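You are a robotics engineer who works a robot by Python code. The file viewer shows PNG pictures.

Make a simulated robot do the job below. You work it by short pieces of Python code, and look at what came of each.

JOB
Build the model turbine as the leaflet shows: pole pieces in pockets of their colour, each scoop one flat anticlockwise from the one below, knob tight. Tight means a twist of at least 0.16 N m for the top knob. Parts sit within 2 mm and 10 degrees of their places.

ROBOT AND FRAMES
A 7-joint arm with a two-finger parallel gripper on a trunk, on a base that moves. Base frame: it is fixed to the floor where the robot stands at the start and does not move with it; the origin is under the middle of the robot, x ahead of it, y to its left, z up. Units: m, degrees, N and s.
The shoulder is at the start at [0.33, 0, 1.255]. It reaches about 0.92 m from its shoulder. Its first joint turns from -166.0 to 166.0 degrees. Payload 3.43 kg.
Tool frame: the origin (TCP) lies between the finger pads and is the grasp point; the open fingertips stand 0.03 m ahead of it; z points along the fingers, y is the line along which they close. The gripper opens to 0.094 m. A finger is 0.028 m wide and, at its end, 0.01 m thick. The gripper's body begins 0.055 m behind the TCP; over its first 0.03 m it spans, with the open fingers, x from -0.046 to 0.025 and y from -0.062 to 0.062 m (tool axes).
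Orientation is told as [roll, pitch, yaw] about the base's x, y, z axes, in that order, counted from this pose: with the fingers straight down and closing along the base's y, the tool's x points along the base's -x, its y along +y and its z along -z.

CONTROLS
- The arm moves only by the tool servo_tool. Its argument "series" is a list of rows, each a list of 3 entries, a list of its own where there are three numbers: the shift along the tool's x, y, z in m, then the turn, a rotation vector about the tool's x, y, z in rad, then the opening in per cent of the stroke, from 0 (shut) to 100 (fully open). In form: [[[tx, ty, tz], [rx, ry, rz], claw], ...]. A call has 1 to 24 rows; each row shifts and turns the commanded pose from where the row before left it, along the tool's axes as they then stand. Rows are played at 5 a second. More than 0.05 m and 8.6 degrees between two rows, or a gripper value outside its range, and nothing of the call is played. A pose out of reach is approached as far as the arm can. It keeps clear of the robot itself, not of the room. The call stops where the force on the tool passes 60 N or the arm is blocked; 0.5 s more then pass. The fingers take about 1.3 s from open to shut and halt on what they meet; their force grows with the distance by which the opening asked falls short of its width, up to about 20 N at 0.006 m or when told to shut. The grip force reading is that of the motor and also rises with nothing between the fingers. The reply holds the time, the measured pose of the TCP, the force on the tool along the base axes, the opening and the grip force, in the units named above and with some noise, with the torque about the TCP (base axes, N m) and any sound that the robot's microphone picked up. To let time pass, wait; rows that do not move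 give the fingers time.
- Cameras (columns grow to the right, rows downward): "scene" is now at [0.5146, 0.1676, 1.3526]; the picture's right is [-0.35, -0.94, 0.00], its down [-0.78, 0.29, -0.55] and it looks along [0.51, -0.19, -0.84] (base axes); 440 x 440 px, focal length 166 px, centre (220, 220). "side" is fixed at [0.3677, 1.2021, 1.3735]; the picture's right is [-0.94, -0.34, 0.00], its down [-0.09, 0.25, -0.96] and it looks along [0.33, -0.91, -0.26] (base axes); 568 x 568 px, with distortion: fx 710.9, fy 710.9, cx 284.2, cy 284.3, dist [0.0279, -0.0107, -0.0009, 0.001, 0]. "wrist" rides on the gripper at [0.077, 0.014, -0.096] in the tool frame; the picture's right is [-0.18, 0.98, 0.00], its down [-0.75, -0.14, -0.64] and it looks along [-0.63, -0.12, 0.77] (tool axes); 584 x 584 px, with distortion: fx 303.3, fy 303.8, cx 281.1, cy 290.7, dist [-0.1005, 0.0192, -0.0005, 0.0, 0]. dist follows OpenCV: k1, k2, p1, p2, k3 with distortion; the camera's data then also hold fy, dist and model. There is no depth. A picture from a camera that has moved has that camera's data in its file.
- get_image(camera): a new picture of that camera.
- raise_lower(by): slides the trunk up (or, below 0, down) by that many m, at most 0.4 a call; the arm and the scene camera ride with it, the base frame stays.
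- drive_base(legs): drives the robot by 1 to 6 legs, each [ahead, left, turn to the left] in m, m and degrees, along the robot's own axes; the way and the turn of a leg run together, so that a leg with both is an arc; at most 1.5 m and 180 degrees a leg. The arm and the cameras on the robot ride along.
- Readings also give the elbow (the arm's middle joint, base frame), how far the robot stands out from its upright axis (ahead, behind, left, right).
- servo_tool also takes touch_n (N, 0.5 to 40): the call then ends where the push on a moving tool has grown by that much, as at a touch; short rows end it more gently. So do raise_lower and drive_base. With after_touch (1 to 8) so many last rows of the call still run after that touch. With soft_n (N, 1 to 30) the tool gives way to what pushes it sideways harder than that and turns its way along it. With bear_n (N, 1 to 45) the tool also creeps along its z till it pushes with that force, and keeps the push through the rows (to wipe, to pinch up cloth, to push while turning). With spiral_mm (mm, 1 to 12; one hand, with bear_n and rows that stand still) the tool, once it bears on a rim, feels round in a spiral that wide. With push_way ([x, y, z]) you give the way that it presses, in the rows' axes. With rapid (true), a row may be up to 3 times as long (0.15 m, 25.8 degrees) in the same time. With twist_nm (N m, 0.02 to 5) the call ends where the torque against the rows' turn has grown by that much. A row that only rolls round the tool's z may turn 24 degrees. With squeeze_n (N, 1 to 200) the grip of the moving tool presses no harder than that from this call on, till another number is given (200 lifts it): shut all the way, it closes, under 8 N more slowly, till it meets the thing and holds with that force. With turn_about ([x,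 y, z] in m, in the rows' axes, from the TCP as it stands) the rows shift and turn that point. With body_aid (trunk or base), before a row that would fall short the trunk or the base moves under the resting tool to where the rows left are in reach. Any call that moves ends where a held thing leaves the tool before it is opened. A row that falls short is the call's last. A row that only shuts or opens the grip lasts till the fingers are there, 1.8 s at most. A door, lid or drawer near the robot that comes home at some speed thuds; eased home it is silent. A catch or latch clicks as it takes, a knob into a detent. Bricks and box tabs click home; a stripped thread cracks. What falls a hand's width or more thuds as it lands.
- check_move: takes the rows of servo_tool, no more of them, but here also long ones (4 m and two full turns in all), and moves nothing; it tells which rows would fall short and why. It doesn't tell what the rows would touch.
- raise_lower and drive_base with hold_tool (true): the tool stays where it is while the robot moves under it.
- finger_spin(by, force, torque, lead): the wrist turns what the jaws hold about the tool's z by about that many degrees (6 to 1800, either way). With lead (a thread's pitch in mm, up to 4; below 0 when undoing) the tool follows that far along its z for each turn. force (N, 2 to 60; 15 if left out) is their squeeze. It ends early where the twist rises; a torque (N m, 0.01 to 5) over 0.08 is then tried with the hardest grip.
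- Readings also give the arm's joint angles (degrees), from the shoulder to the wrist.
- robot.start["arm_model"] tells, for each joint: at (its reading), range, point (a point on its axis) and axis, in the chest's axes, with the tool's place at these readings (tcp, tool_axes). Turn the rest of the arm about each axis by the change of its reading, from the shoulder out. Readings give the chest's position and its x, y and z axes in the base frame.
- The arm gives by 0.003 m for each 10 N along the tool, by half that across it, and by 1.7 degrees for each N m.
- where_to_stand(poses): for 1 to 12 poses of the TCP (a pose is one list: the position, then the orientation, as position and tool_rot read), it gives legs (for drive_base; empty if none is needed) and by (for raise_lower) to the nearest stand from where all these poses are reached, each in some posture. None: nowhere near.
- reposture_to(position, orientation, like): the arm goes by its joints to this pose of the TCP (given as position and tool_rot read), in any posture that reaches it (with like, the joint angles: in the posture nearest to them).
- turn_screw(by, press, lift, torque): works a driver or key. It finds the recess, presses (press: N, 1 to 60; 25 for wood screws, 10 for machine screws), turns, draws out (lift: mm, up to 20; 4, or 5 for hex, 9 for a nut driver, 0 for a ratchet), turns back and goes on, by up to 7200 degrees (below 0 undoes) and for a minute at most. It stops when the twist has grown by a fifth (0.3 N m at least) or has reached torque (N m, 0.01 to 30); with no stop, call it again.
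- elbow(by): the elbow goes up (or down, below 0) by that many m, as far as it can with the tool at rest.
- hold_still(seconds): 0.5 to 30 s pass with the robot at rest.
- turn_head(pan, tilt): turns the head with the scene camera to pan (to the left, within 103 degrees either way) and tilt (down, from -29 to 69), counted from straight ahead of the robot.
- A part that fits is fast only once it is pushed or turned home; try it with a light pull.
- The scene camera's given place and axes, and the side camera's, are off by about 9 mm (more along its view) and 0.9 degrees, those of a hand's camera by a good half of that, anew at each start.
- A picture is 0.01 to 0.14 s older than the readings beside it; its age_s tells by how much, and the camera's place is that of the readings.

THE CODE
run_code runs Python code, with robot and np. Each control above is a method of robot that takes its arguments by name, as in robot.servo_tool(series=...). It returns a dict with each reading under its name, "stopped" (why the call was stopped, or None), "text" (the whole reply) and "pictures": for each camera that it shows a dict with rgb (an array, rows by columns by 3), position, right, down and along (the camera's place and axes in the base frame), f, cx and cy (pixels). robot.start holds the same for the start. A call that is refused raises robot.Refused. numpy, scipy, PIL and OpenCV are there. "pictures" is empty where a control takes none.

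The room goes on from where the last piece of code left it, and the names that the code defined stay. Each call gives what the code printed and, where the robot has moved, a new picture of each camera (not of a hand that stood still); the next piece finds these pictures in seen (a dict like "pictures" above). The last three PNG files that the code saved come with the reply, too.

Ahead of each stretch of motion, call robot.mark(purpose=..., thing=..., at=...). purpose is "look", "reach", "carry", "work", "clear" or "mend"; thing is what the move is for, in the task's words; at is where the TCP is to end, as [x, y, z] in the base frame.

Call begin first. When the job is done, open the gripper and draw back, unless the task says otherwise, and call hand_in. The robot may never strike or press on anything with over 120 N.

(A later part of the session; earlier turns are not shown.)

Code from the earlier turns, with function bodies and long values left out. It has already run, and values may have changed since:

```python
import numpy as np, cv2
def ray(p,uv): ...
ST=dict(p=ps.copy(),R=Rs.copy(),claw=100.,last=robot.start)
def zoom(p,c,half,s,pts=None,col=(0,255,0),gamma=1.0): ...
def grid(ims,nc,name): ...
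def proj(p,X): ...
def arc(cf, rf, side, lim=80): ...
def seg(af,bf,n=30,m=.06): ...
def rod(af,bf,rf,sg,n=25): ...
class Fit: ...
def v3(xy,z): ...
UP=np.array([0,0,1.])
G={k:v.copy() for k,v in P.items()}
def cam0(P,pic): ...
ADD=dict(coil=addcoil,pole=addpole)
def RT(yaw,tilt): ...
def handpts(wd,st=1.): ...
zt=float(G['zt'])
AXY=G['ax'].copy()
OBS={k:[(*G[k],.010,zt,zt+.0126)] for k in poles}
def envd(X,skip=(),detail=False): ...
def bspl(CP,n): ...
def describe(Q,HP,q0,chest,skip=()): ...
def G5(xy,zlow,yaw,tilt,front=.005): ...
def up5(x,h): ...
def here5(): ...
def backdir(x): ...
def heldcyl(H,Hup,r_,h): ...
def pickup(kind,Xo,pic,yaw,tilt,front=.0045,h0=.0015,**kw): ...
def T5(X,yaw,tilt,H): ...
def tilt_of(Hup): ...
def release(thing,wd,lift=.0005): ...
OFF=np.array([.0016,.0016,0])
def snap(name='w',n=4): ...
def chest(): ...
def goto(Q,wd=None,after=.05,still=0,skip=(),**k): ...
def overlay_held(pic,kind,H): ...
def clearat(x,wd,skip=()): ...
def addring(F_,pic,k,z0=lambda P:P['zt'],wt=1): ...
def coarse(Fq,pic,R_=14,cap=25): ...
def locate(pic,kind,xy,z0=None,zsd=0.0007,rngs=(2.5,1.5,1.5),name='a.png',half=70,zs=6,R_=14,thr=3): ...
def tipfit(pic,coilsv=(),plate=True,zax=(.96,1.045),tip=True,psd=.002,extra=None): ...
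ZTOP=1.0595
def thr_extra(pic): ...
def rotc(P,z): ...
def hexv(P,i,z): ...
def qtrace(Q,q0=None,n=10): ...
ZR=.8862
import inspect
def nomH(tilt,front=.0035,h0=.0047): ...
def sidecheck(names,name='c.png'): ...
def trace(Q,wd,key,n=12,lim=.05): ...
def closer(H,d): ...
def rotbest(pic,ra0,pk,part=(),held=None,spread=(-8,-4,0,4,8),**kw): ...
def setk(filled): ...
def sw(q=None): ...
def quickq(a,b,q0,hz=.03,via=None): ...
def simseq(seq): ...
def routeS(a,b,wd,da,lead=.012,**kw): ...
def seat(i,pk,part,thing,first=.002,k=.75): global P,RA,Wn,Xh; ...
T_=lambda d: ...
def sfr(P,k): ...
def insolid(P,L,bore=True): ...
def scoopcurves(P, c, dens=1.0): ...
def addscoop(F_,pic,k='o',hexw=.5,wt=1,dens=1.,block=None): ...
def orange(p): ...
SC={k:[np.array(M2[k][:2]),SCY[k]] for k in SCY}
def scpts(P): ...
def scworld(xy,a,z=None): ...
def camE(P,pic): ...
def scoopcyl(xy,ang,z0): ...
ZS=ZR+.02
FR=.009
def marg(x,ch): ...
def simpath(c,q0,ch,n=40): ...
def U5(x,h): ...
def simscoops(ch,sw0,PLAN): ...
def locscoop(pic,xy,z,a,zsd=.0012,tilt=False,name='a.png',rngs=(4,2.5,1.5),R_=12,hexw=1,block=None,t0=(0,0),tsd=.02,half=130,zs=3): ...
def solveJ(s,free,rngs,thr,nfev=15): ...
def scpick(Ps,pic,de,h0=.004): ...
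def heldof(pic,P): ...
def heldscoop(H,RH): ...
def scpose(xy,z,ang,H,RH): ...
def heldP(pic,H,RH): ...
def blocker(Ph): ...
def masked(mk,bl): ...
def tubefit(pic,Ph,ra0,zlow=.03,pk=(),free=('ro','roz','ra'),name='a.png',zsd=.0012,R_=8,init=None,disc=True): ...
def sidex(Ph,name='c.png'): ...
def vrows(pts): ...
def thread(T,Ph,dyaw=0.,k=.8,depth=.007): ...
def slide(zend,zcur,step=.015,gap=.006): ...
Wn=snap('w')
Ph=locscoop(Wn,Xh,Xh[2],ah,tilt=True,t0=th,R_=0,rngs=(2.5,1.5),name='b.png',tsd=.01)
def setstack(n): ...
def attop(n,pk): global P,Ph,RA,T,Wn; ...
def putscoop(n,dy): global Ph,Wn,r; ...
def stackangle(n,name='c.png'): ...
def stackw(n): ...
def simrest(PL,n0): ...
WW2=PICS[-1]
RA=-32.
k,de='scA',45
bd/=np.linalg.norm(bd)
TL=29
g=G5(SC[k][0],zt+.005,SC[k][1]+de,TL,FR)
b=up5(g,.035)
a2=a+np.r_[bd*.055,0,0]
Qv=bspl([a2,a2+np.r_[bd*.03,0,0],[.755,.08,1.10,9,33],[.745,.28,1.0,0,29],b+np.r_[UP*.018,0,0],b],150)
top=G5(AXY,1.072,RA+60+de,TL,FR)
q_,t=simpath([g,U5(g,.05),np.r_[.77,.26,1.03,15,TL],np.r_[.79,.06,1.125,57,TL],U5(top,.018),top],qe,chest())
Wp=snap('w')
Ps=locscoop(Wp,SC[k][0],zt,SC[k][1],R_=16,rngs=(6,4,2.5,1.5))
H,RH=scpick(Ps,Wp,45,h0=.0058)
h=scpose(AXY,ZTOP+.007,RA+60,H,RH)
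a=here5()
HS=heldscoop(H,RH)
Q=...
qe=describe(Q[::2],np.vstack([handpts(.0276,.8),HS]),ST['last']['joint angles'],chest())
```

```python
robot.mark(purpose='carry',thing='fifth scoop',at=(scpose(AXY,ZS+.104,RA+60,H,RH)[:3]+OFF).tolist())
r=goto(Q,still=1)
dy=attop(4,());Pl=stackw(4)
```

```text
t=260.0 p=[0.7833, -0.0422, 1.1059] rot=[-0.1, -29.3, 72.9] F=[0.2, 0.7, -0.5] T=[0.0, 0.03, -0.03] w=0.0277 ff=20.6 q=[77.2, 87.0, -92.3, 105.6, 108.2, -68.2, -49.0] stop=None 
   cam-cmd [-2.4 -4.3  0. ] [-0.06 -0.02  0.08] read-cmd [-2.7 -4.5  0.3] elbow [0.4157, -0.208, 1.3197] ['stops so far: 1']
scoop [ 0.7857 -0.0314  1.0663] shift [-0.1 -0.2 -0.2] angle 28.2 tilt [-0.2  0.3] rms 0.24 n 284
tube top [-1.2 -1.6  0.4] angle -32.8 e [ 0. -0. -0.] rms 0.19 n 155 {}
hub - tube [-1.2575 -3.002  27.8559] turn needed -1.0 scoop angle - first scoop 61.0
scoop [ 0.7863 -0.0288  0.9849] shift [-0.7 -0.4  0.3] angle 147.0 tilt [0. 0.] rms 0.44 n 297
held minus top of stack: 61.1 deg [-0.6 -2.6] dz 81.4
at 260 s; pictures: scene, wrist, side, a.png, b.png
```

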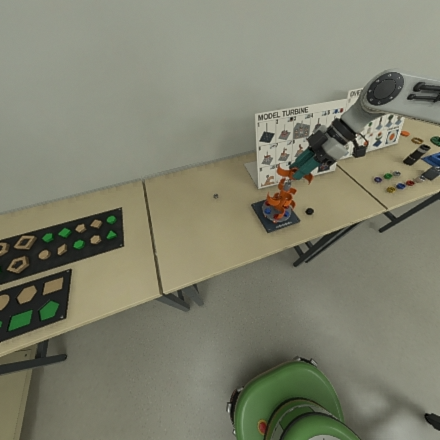

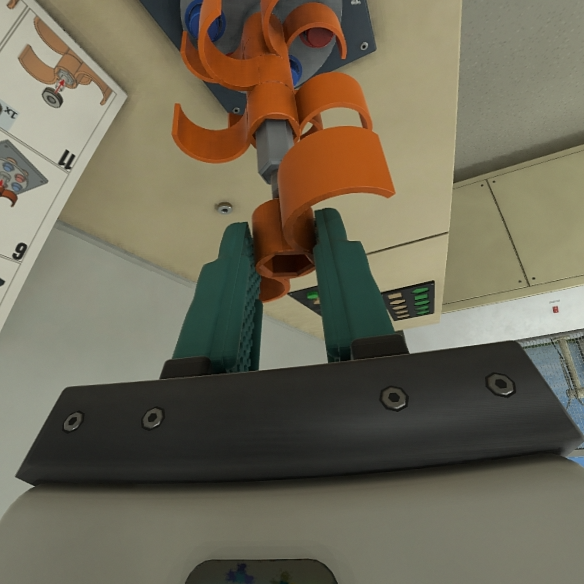

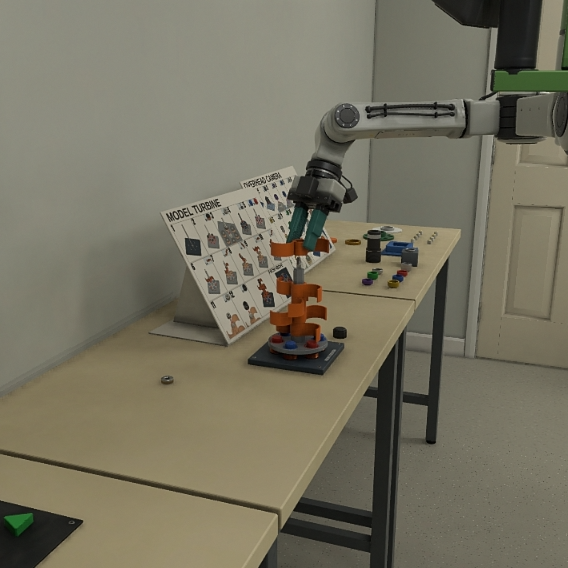

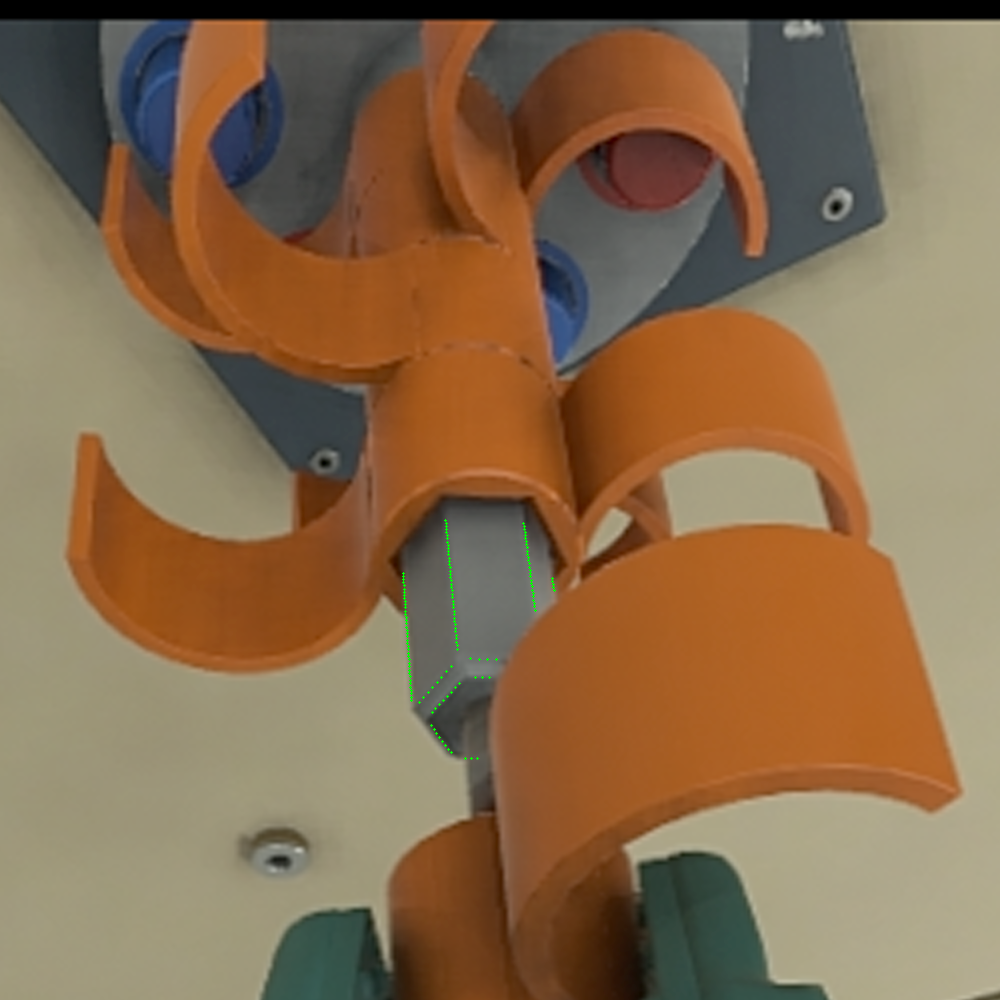

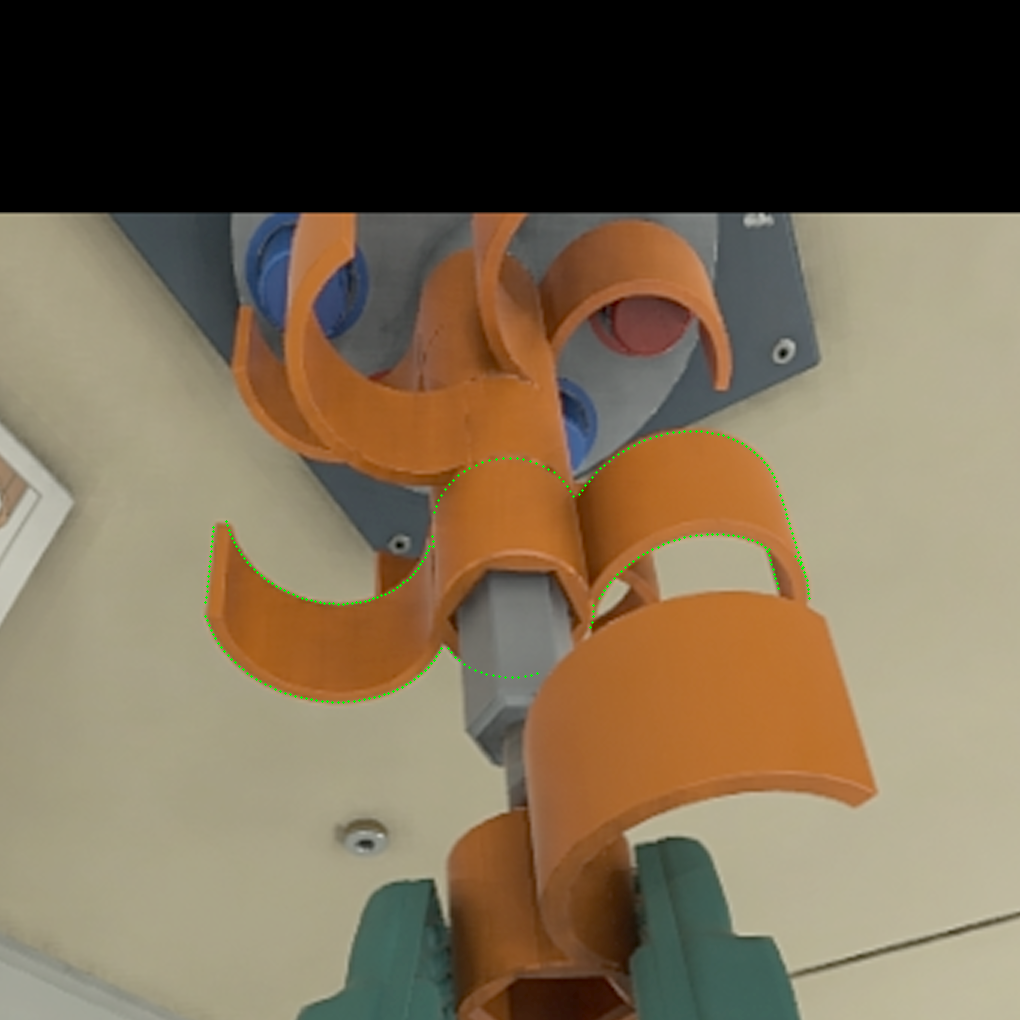

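```python
putscoop(4,dy)
```

```text
t=262.0 p=[0.7847, -0.0399, 1.0707] rot=[0.0, -29.4, 71.7] F=[-0.1, 0.1, 0.6] T=[-0.02, -0.04, 0.0] w=0.0277 ff=19.7 q=[76.9, 83.9, -95.0, 105.0, 104.4, -66.1, -48.6] stop=None 
   cam-cmd [-2.3 -3.6  0.6] [ 0.01 -0.04  0.07] read-cmd [-2.  -4.7 -0. ] elbow [0.42, -0.2039, 1.2976] ['stops so far: 1']
hub bottom 1.031947723502779
t=262.9 p=[0.7841, -0.04, 1.0529] rot=[0.0, -29.4, 71.7] F=[-0.3, 0.7, 0.9] T=[-0.01, 0.03, 0.0] w=0.0277 ff=19.9 q=[76.7, 82.4, -96.2, 104.4, 102.9, -65.5, -49.1] stop=None 
   cam-cmd [-2.2 -3.8  0.2] [0.08 0.01 0.15] read-cmd [-2.6 -4.8 -2.1] elbow [0.4228, -0.2039, 1.2864] ['stops so far: 1']
t=264.4 p=[0.7846, -0.0401, 1.0477] rot=[0.1, -29.4, 71.7] F=[1.0, 0.7, 2.0] T=[0.0, -0.05, 0.01] w=0.0277 ff=19.9 q=[76.8, 81.8, -96.4, 104.3, 102.4, -65.4, -49.3] stop=stopped in row 4: the force on the tool changed by as much as was asked; the commanded pose now lies on the row's line, as far along as the tool got 
   cam-cmd [-1.9 -4.3  0.2] [-0.    0.07  0.08] read-cmd [-2.1 -4.9 -0.2] elbow [0.4177, -0.2013, 1.2811] ['stops so far: 1']
last sank 7.1
scoop [ 0.7872 -0.0292  1.0089] shift [-0.  -0.5 -0.1] angle 26.9 tilt [-0.2  0.3] rms 0.28 n 268
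scoop [ 0.787  -0.0286  0.9827] shift [-0.2  0.7 -0.2] angle -33.2 tilt [0. 0.] rms 0.32 n 160
step up 26.2 mm, turn 60.1, off axis [ 0.2036 -0.6585]
at 264 s; pictures: scene, wrist, side, b.png
```

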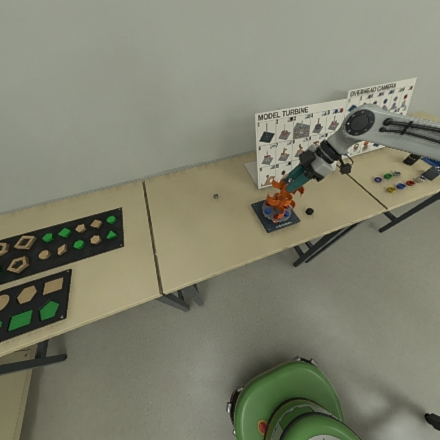

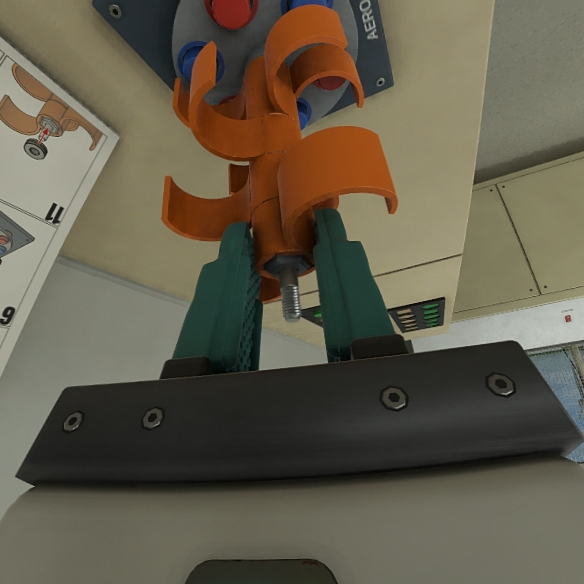

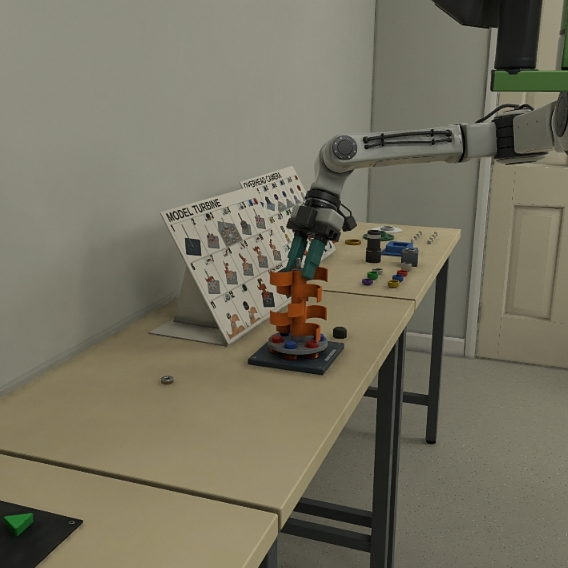

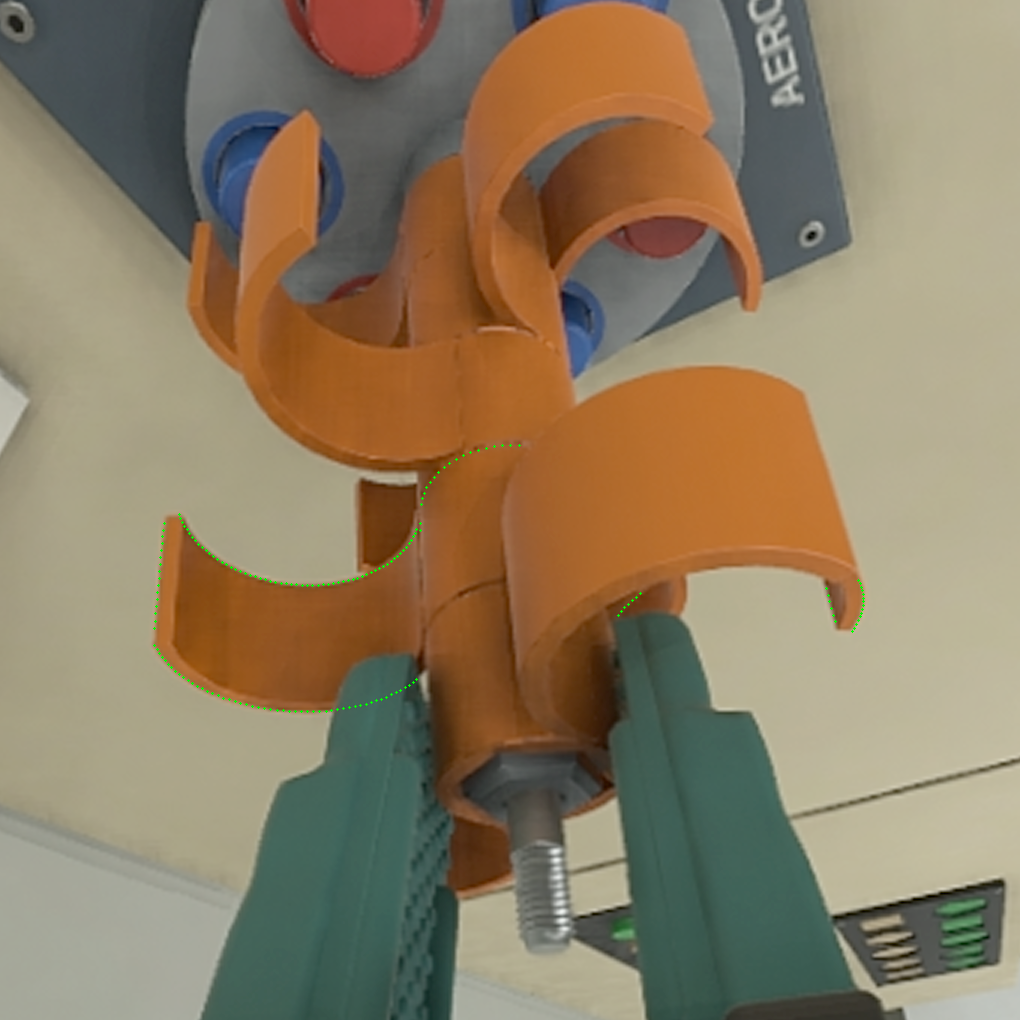

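```python
WT=Wn
r=release('fifth scoop',.041,lift=.0008)
RA=-33.;setstack(5)
cm=cam0(G,WT);ax=(Ph['oc']+np.array([-.0001,.0003]));v=cm['position'][:2]-ax;v/=np.linalg.norm(v)
zs=np.arange(1.040,1.062,.00005);prof=[]
for off in(-.0008,0,.0008):
    X=np.c_[np.tile(ax+v*.0039+off*np.array([-v[1],v[0]]),(len(zs),1)),zs];u=proj(cm,X).astype(np.float32);prof.append(cv2.remap(WT['rgb'].astype(np.float32).mean(2),u[None,:,0],u[None,:,1],cv2.INTER_CUBIC)[0])
pr=np.mean(prof,0);sel=(zs>1.0455)&(zs<1.057);y=pr[sel]-cv2.GaussianBlur(pr[None],(0,0),25)[0][sel]
ps=np.arange(.0009,.0021,.00001);A=[abs((y*np.exp(2j*np.pi*zs[sel]/p)).sum()) for p in ps];print('pitch',ps[np.argmax(A)])
grid([zoom(WT,proj(cm,v3(ax,1.05)),32,14,gamma=.9)],1,'a.png')
Xw=locate(WW2,'ring',G['washA'],name='b.png',half=80,zs=5)
g=G5(G['washA'],zt+.0014,42,30,.0015);b=up5(g,.02);a=here5();bd=backdir(a)*.3+UP*.7;bd/=np.linalg.norm(bd)
a2=a+np.r_[bd*.05,0,0]
Qv=bspl([a2,a2+np.r_[bd*.03,0,0],[.83,.04,1.13,62,29.5],[.92,.14,1.0,48,30],b+np.r_[UP*.018,0,0],b],150)
Q=np.vstack([np.linspace(a,a2,10)[:-1],Qv]);qe=describe(Q[::2],handpts(.041,.8),ST['last']['joint angles'],chest(),('washA',));print(sw(qe));trace(Q,.041,'axle',lim=.14,n=12);qtrace(Q)
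```

```text
t=265.2 p=[0.7843, -0.0412, 1.0496] rot=[0.1, -29.4, 71.7] F=[0.0, 0.6, 0.1] T=[-0.01, 0.0, -0.03] w=0.041 ff=0.0 q=[76.9, 81.8, -96.3, 104.2, 102.5, -65.5, -49.4] stop=None 
   cam-cmd [-3.3 -6.   0.7] [-0.04  0.02  0.05] read-cmd [-2.4 -6.   0.9] elbow [0.4187, -0.2032, 1.2814] ['stops so far: 1']
pitch 0.0012300000000000008
ring at [0.9644 0.1733 0.8583] shift mm [ 1.4 -0.6 -2.3] rms 0.13 n 215
 len 0.43 hand: all 5mm S3, mid 16mm S4, end 21mm table; arm 73mm axle; limit 36 (j2); ikerr 0.1; end q [  38.   70. -105.   77.   71.  -42.    3.] elbow [ 0.59 -0.04  1.2 ]
-2.0
axle [(0, 16.3), (39, 16.4), (58, 99.0), (66, 99.0), (72, 99.0), (77, 99.0), (83, 99.0), (90, 99.0), (100, 99.0), (112, 99.0), (125, 99.0), (140, 99.0)]
[[76, 82, -96, 104, 102, -65, -49], [77, 86, -91, 106, 107, -69, -47], [75, 88, -91, 107, 106, -67, -41], [71, 88, -93, 108, 101, -62, -30], [65, 86, -96, 107, 94, -57, -19], [59, 84, -100, 103, 87, -53, -11], [52, 80, -102, 97, 80, -49, -3], [46, 76, -104, 90, 75, -46, 2], [41, 72, -105, 82, 72, -44, 4], [38, 70, -105, 77, 71, -42, 3]]
at 265 s; pictures: scene, wrist, side, a.png, b.png
```

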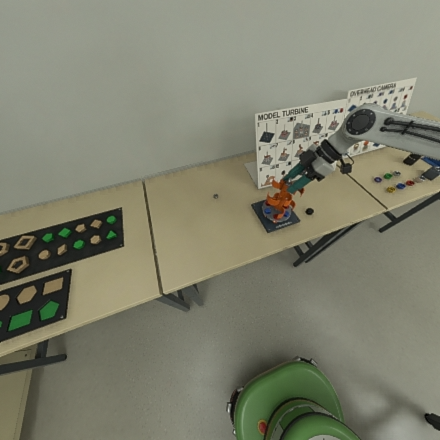

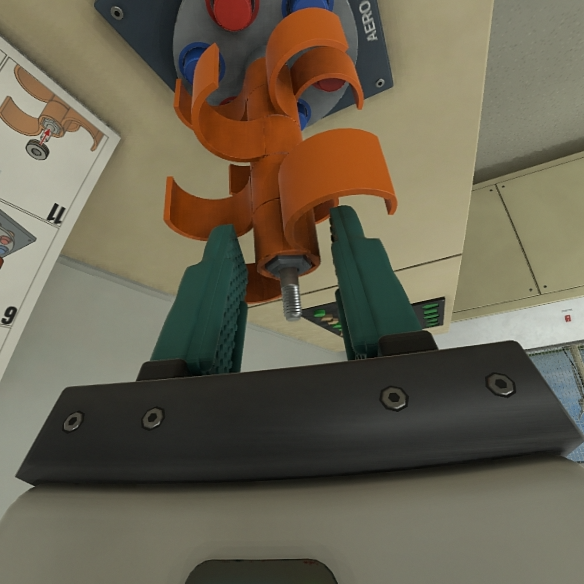

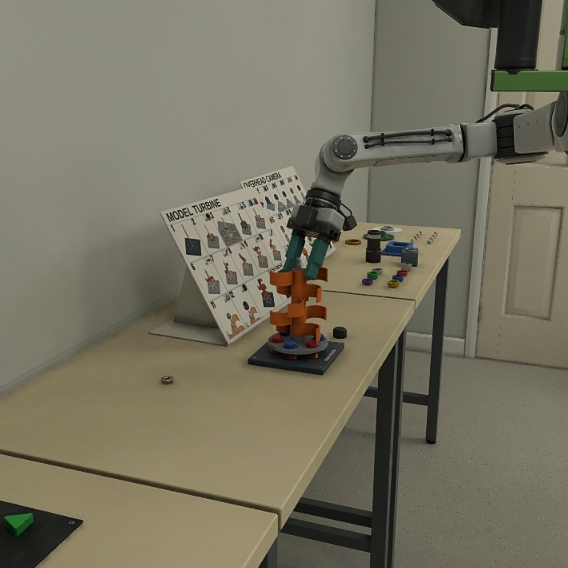

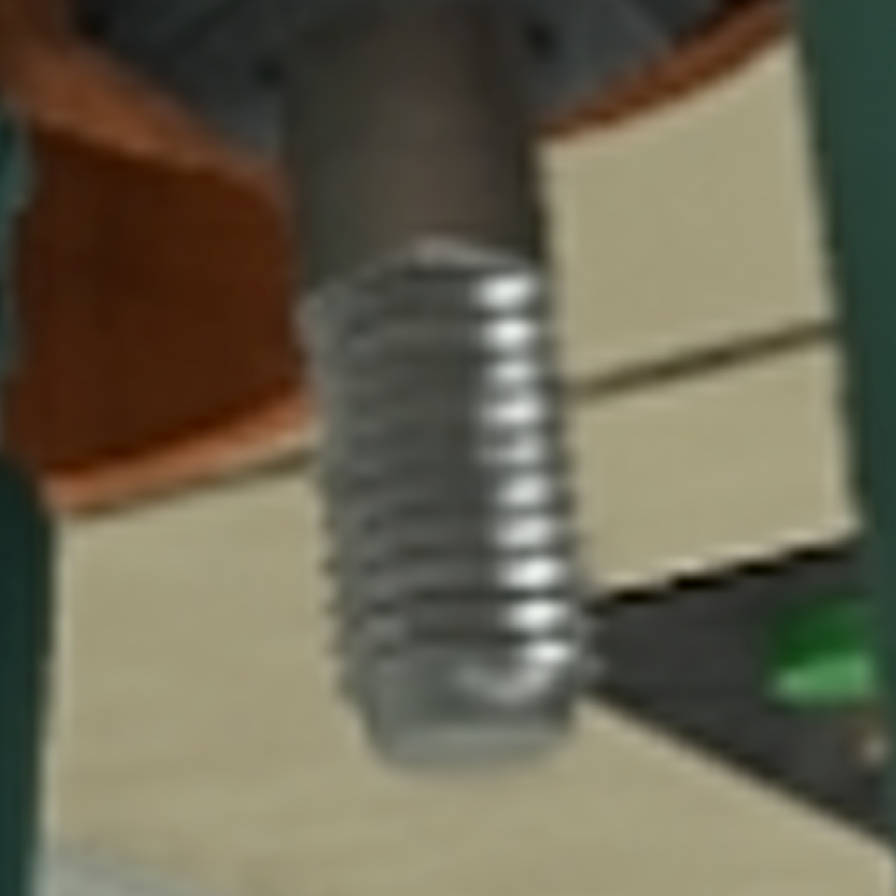

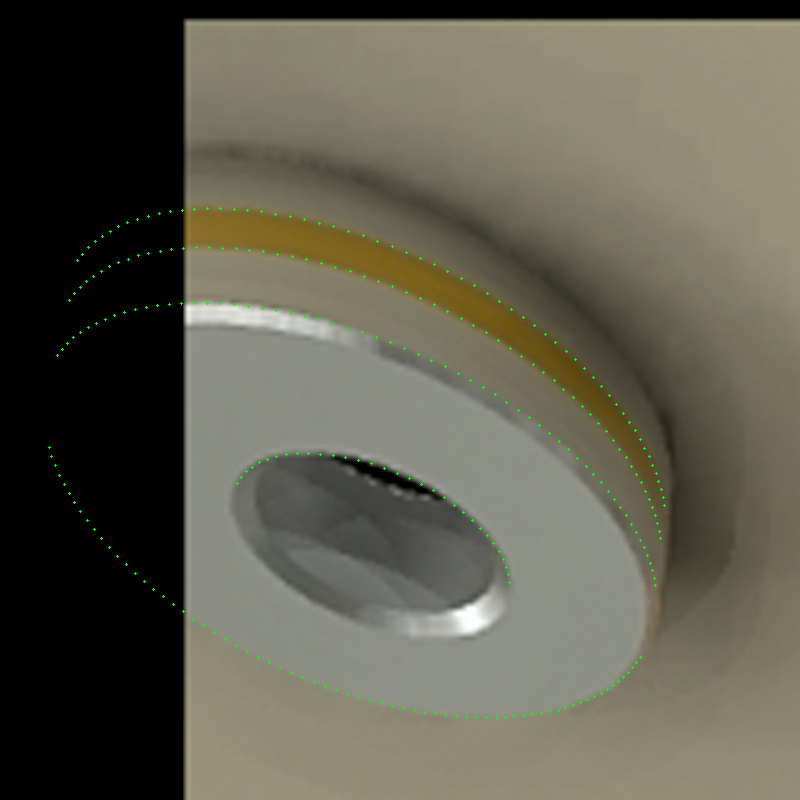

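```python
Qv=bspl([a2,a2+np.r_[bd*.03,0,0],[.835,.05,1.135,60,29.5],[.93,.155,1.03,46,30],b+np.r_[UP*.018,0,0],b],150)
Q=np.vstack([np.linspace(a,a2,10)[:-1],Qv]);qe=describe(Q[::2],handpts(.041,.8),ST['last']['joint angles'],chest(),('washA',))
HP_=handpts(.041,.8);print([round(envd(np.c_[HP_[:,:3]@RT(x[3],x[4]).T+x[:3],HP_[:,3]],('washA',))*1e3) for x in Q[::8]])
```

```text
len 0.45 hand: all 5mm S3, mid 16mm S4, end 21mm table; arm 74mm axle; limit 36 (j2); ikerr 0.1; end q [  38.   71. -106.   77.   72.  -41.    4.] elbow [ 0.59 -0.04  1.21]
[5, 18, 26, 29, 34, 44, 54, 57, 66, 68, 58, 53, 49, 40, 39, 45, 54, 60, 43, 29]
at 265 s; pictures: none, as the robot has not moved
```

```python
robot.mark(purpose='reach',thing='second bearing ring',at=(g[:3]+OFF).tolist())
r=goto(Q,wd=.036,after=.12,still=1,skip=('washA',))
Wp=snap('w');Xo=locate(Wp,'ring',G['washA'],zsd=.0012)
```

```text
opened clearance 23 mm table
t=268.2 p=[0.9604, 0.1698, 0.9154] rot=[0.2, -29.9, 42.1] F=[-0.1, 0.4, 0.1] T=[-0.03, 0.01, -0.02] w=0.0356 ff=0.0 q=[38.7, 70.7, -105.6, 77.9, 71.8, -41.6, 3.3] stop=None 
   cam-cmd [-2.  -3.4  0.7] [0.09 0.08 0.12] read-cmd [-1.  -2.8  0.4] elbow [0.5928, -0.0459, 1.2085] ['stops so far: 1']
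ring at [0.9634 0.1739 0.8581] shift mm [ 0.4 -0.1 -2.5] rms 0.10 n 175
at 268 s; pictures: scene, wrist, side, a.png
```

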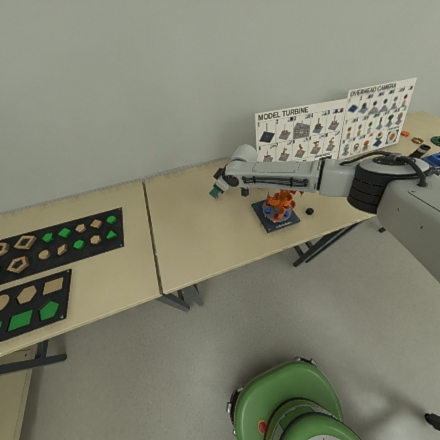

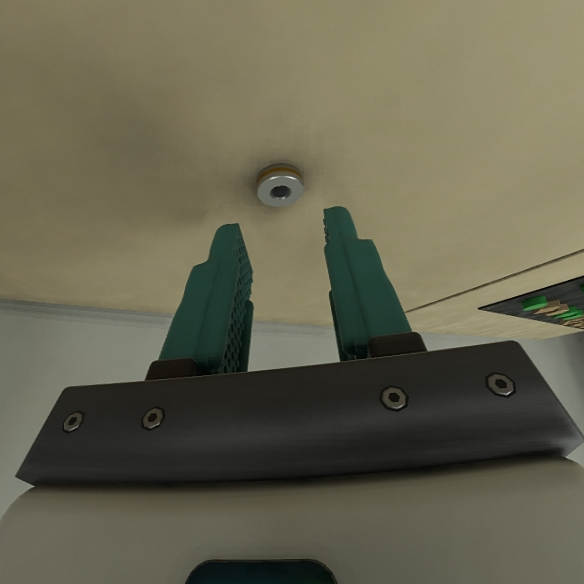

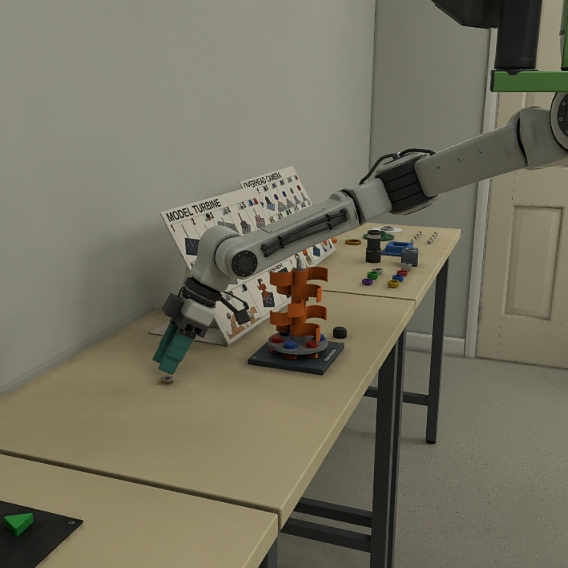

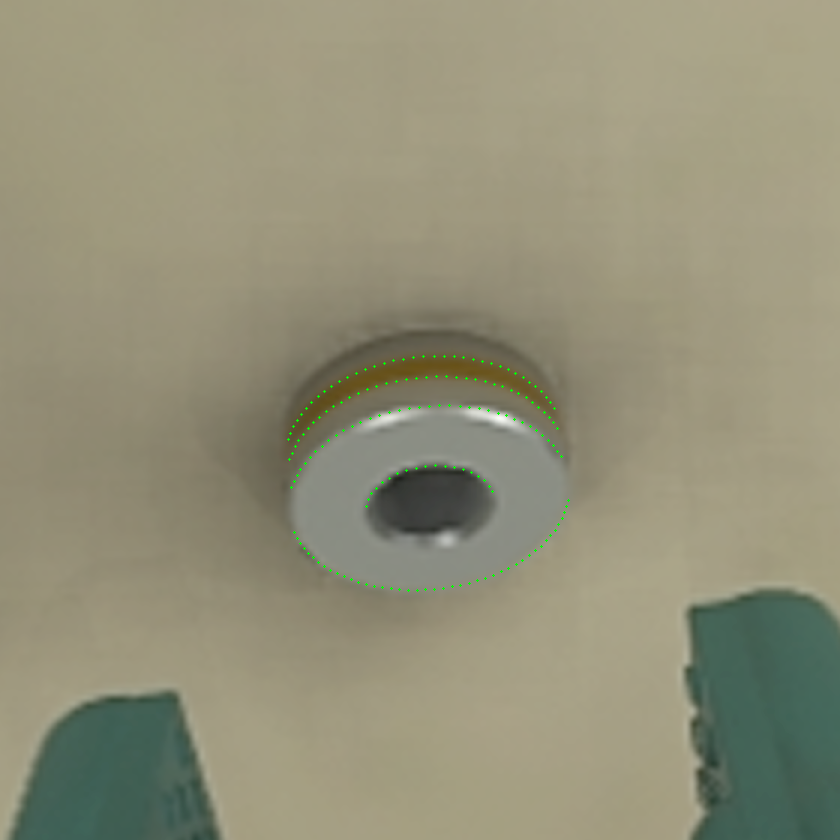

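```python
Xo2=Xo.copy();cm=cam0(G,Wp);u=cm['position']-Xo;Xo2=Xo+u*(.001/u[2])
H,Hup=pickup('ring',Xo2,Wp,42,30,front=.002,h0=.0018)
OBS.pop('washA',None)
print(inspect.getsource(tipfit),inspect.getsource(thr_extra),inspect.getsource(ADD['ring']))
h=T5(v3(AXY,ZTOP+.007),45,tilt_of(Hup),H);a=here5()
Q=bspl([a,U5(a,.05),np.r_[.93,.145,1.04,43,a[4]],np.r_[.83,.035,1.135,44.5,h[4]],U5(h,.018),h],150)
qe=describe(Q[::2],np.vstack([handpts(.0206,.8),heldcyl(H,Hup,.011,.0085)]),ST['last']['joint angles'],chest());print(sw(qe))
```

```text
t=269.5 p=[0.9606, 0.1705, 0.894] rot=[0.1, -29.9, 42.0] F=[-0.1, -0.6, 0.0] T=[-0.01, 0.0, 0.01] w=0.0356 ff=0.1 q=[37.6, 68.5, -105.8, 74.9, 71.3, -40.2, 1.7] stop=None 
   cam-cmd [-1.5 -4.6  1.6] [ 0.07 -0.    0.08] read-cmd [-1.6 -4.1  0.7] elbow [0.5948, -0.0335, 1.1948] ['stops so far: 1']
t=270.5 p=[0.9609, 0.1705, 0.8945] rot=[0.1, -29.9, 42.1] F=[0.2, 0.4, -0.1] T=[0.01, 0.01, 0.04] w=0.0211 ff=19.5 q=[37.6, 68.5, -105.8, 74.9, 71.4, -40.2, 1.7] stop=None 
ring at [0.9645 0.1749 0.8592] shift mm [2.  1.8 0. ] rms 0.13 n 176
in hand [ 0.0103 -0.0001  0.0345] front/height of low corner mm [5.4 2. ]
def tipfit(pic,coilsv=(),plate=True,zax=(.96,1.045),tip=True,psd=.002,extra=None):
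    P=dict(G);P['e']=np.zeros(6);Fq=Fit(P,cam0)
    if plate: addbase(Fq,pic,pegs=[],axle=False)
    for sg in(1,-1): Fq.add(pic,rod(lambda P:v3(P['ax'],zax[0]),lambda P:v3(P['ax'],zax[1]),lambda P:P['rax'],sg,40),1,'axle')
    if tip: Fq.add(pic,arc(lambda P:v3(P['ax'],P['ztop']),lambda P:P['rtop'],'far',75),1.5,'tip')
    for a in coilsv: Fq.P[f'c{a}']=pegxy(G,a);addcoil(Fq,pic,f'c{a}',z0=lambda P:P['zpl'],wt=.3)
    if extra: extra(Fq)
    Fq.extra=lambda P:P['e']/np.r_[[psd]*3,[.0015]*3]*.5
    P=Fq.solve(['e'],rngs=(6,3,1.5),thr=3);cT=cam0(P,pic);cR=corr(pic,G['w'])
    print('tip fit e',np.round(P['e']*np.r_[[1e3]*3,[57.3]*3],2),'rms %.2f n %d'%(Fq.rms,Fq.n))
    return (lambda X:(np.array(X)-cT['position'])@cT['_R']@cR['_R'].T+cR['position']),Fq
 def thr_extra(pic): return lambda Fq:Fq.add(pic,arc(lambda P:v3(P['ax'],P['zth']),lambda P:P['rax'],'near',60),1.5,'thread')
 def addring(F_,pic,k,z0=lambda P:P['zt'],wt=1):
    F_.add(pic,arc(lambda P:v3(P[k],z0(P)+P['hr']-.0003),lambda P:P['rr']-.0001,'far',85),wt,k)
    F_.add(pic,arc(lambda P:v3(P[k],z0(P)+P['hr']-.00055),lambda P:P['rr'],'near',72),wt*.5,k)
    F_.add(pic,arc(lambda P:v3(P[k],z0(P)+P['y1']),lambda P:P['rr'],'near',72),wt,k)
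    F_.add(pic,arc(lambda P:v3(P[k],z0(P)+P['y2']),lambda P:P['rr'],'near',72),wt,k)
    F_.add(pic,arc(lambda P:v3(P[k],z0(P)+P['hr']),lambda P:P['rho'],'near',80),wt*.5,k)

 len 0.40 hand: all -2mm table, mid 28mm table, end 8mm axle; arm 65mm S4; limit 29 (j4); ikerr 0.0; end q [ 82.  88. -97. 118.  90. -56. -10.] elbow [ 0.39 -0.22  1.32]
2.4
at 271 s; pictures: scene, wrist, side, b.png
```

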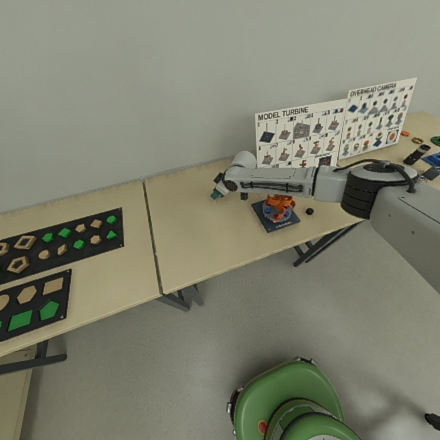

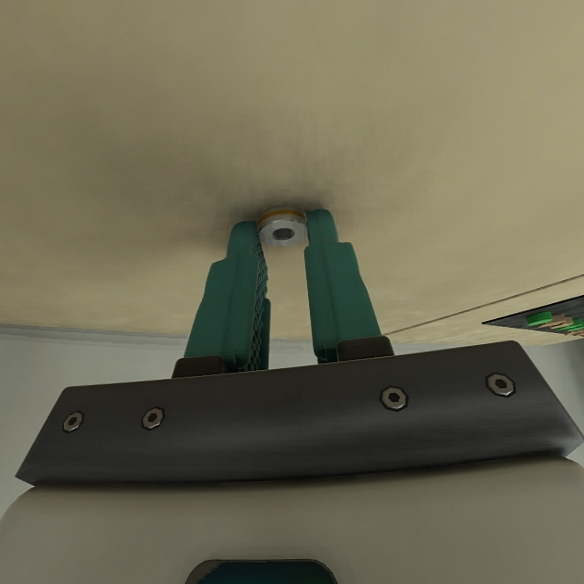

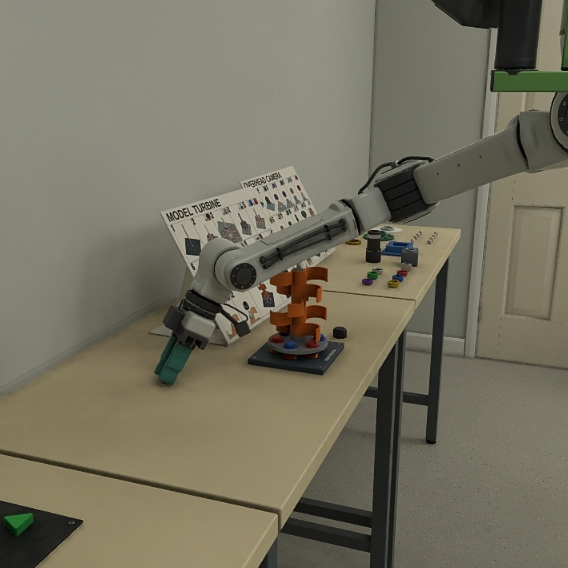

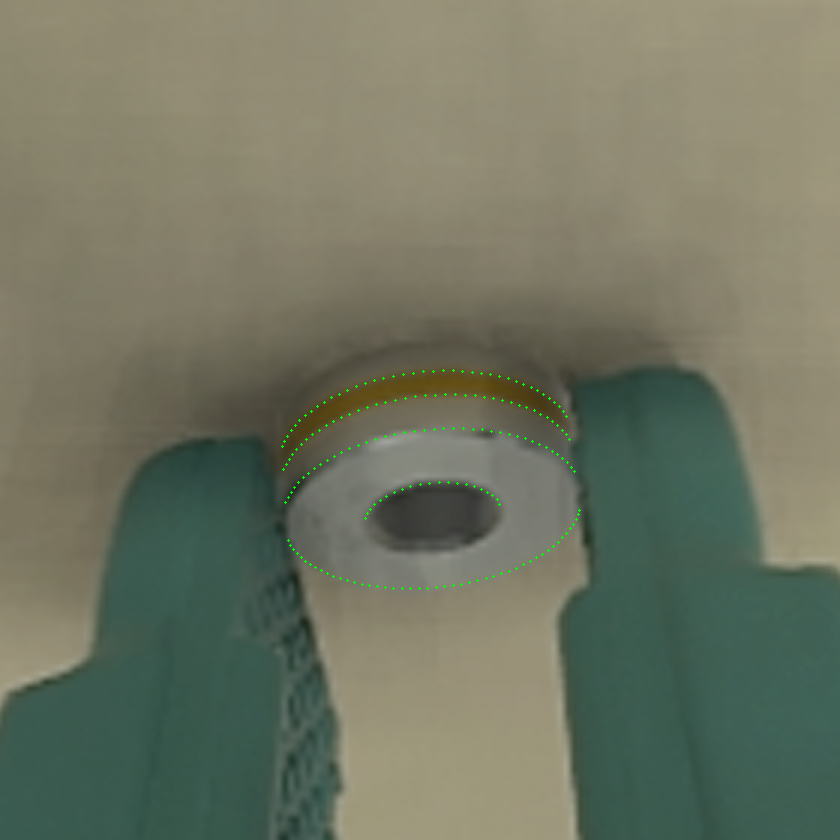

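```python
h=h+[.0007,.0017,0,0,0]
Q=bspl([a,U5(a,.05),np.r_[.93,.145,1.04,43,a[4]],np.r_[.83,.035,1.135,44.5,h[4]],U5(h,.018),h],150)
robot.mark(purpose='carry',thing='second bearing ring',at=(h[:3]+OFF-[0,0,.0285]).tolist())
r=goto(Q,still=1)
Wn=snap('w');pts,Xh=overlay_held(Wn,'ring',H)
Xl=locate(Wn,'ring',Xh,z0=Xh[2],R_=0,name=None)
def topfit(pic,name='a.png',held=None,ring=False,ztip=1.056,tip=True,half=150,zs=4,bl=None):
    # top scoop, tube top and axle as one upright body in the picture's frame
    P=dict(G);P.update(oc=AXY+[-.0012,-.002],oz=np.array(ZS+.104),oa=np.array(np.radians(RA+60)),ot=np.zeros(2),ra=np.array(np.radians(RA)))
    Fq=Fit(P,cam0);addscoop(Fq,pic,'o',hexw=0,block=bl);cm=cam0(P,pic)
    ax=lambda P,z:v3(P['oc']+P['da'],z+P['oz']-(ZS+.104));Fq.P['da']=np.zeros(2)
    sh=coarse(Fq,pic,10);X=v3(P['oc'],ZS+.117);Y=(X-cm['position'])@cm['_R'][:,2];w=ray(cm,proj(cm,X)+sh);d=cm['position']+w*Y/(w@cm['_R'][:,2])-X;Fq.P['oc']=P['oc']+d[:2];Fq.P['oz']=P['oz']+d[2]
    Fq.extra=lambda P:np.r_[(P['oz']-ZS-.104)/.002,P['da']/.0002]
    solveJ(Fq,['oc','oz','oa'],(5,3,2),3)
    for sg in(1,-1): Fq.add(pic,rod(lambda P:ax(P,1.048 if ring else 1.041),lambda P:ax(P,ztip),lambda P:P['rax']-.0001,sg,24),1.5,'axle')
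    if tip: Fq.add(pic,arc(lambda P:ax(P,ZTOP),lambda P:P['rtop'],'far',75),1.5,'tip')
    if ring: addring(Fq,pic,'rg',z0=lambda P:ax(P,ZR+.1518)[2]);Fq.P['rg']=Fq.P['oc'].copy()
    else: Fq.add(pic,arc(lambda P:ax(P,P['zth']),lambda P:P['rax'],'near',60),1,'thread')
    P=solveJ(Fq,['oc','oz','oa','da']+(['rg'] if ring else []),(2,1.5),3)
    X=ax(P,ZTOP);print('tip',X.round(4),'top scoop angle %.1f'%np.degrees(P['oa']),'da',(P['da']*1e3).round(2),'rms %.2f n %d'%(Fq.rms,Fq.n))
    pts=Fq.pts(pic) if held is None else np.vstack([Fq.pts(pic),held])
    grid([zoom(pic,proj(cm,v3(P['oc'],1.045)),half,zs,pts,gamma=.8)],1,name);return X,P
Xt,P=topfit(Wn,held=pts,ztip=1.054,tip=False,half=130)
print('tip - ring',(Xt-Xh)*1e3,(Xt-Xl)*1e3)
```

```text
t=273.5 p=[0.7831, -0.0344, 1.1023] rot=[0.0, -30.2, 45.2] F=[-0.2, -0.2, -0.7] T=[0.02, 0.0, 0.01] w=0.0211 ff=19.7 q=[82.3, 87.5, -97.4, 118.2, 89.5, -55.0, -10.8] stop=None 
   cam-cmd [-2.2 -5.1  0.9] [ 0.02 -0.24  0.05] read-cmd [-1.5 -5.   0.8] elbow [0.3845, -0.2157, 1.3188] ['stops so far: 1']
ring at [ 0.7867 -0.0304  1.0676] shift mm [-0.2 -0.2  0.2] rms 0.14 n 170
tip [ 0.788  -0.0281  1.0591] top scoop angle 27.1 da [0.79 0.92] rms 0.28 n 339
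tip - ring [ 1.0937  2.1214 -8.2964] [ 1.2887  2.2961 -8.4621]
at 274 s; pictures: scene, wrist, side, a.png
```

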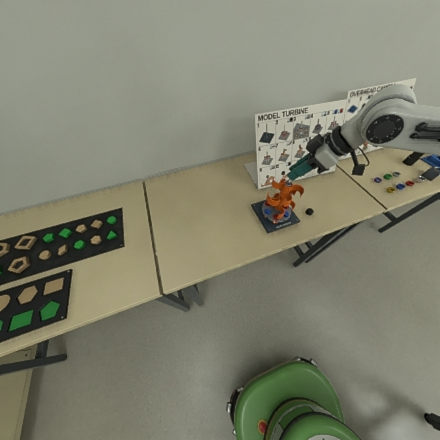

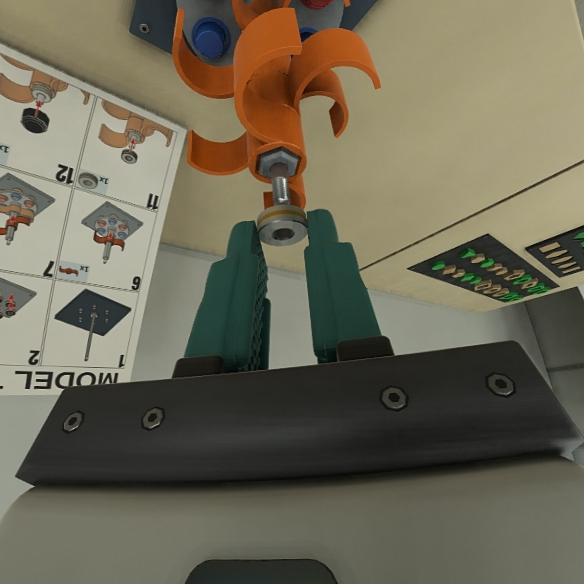

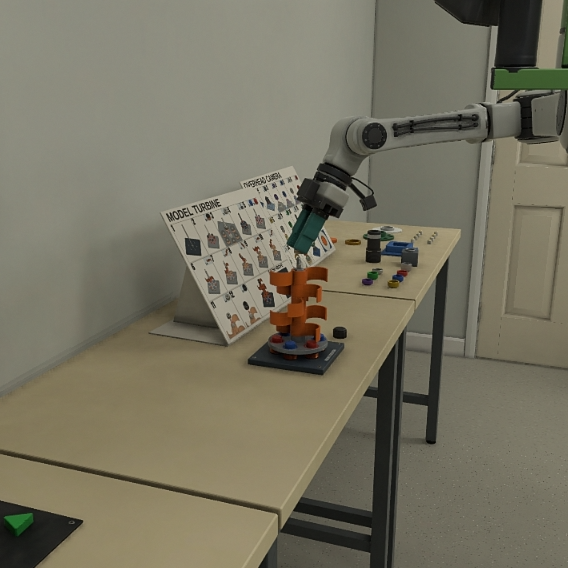

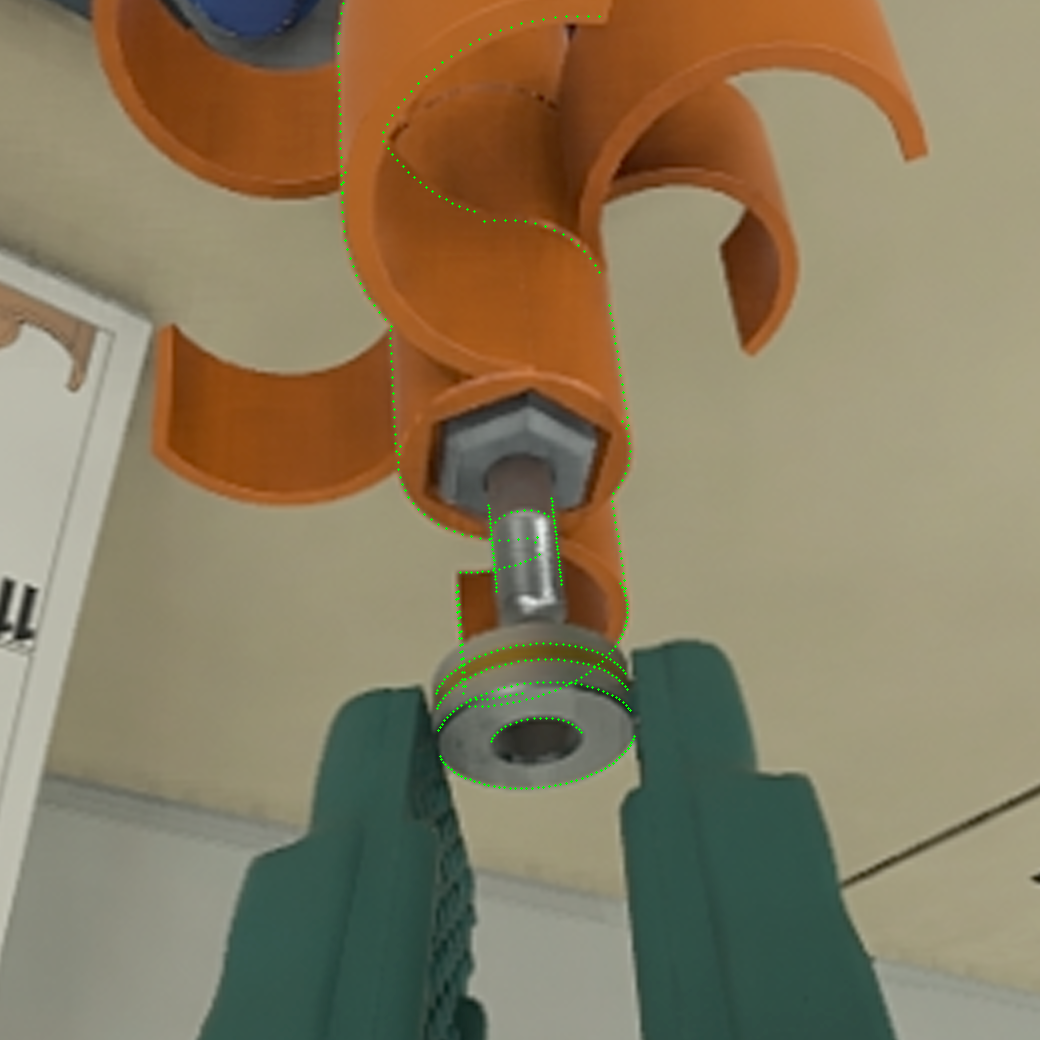

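```python
def hextop(pic,P0,name='a.png'):
    P=dict(G);P.update(ro=P0['oc'].copy(),roz=P0['oz']-.124,ra=P0['oa']-np.radians(60));z0=float(P['roz'])
    Fq=Fit(P,cam0);cm=cam0(P,pic);v=P['ro']-cm['position'][:2];v/=np.linalg.norm(v)
    top=lambda P,i:rotc(P,P['ht'])+(hexv(P,i,0)-rotc(P,0))*(1-P['tc']/.009)
    for i in range(6):
        mid=(hexv(P,i,0)+hexv(P,i+1,0))[:2]/2-P['ro'];near=np.dot(mid,v)/.009
        if near<.2: Fq.add(pic,seg(lambda P,i=i:hexv(P,i,P['ht']-P['tc']),lambda P,i=i:hexv(P,i+1,P['ht']-P['tc']),10,.15),1,'lo');Fq.add(pic,seg(lambda P,i=i:top(P,i),lambda P,i=i:top(P,i+1),10,.15),1,'hi')
    Fq.add(pic,arc(lambda P:rotc(P,P['ht']),lambda P:P['rb'],'near',80),1,'bore')
    Fq.extra=lambda P:np.atleast_1d((P['roz']-z0)/.0001)
    P=solveJ(Fq,['ro','roz','ra'],(1.5,1,1),3);print('tube top',rotc(P,P['ht']).round(4),'vs scoop',((P['ro']-P0['oc'])*1e3).round(2),'rms %.2f n %d'%(Fq.rms,Fq.n))
    grid([zoom(pic,proj(cm,rotc(P,.16)),45,10,Fq.pts(pic),gamma=.8)],1,name);return P
Pt=hextop(Wn,P);print((Pt['ro']-Xh[:2])*1e3)
```

```text
tube top [ 0.7876 -0.0285  1.0376] vs scoop [0.41 0.5 ] rms 0.17 n 75
[0.7085 1.7095]
at 274 s; pictures: a.png
```

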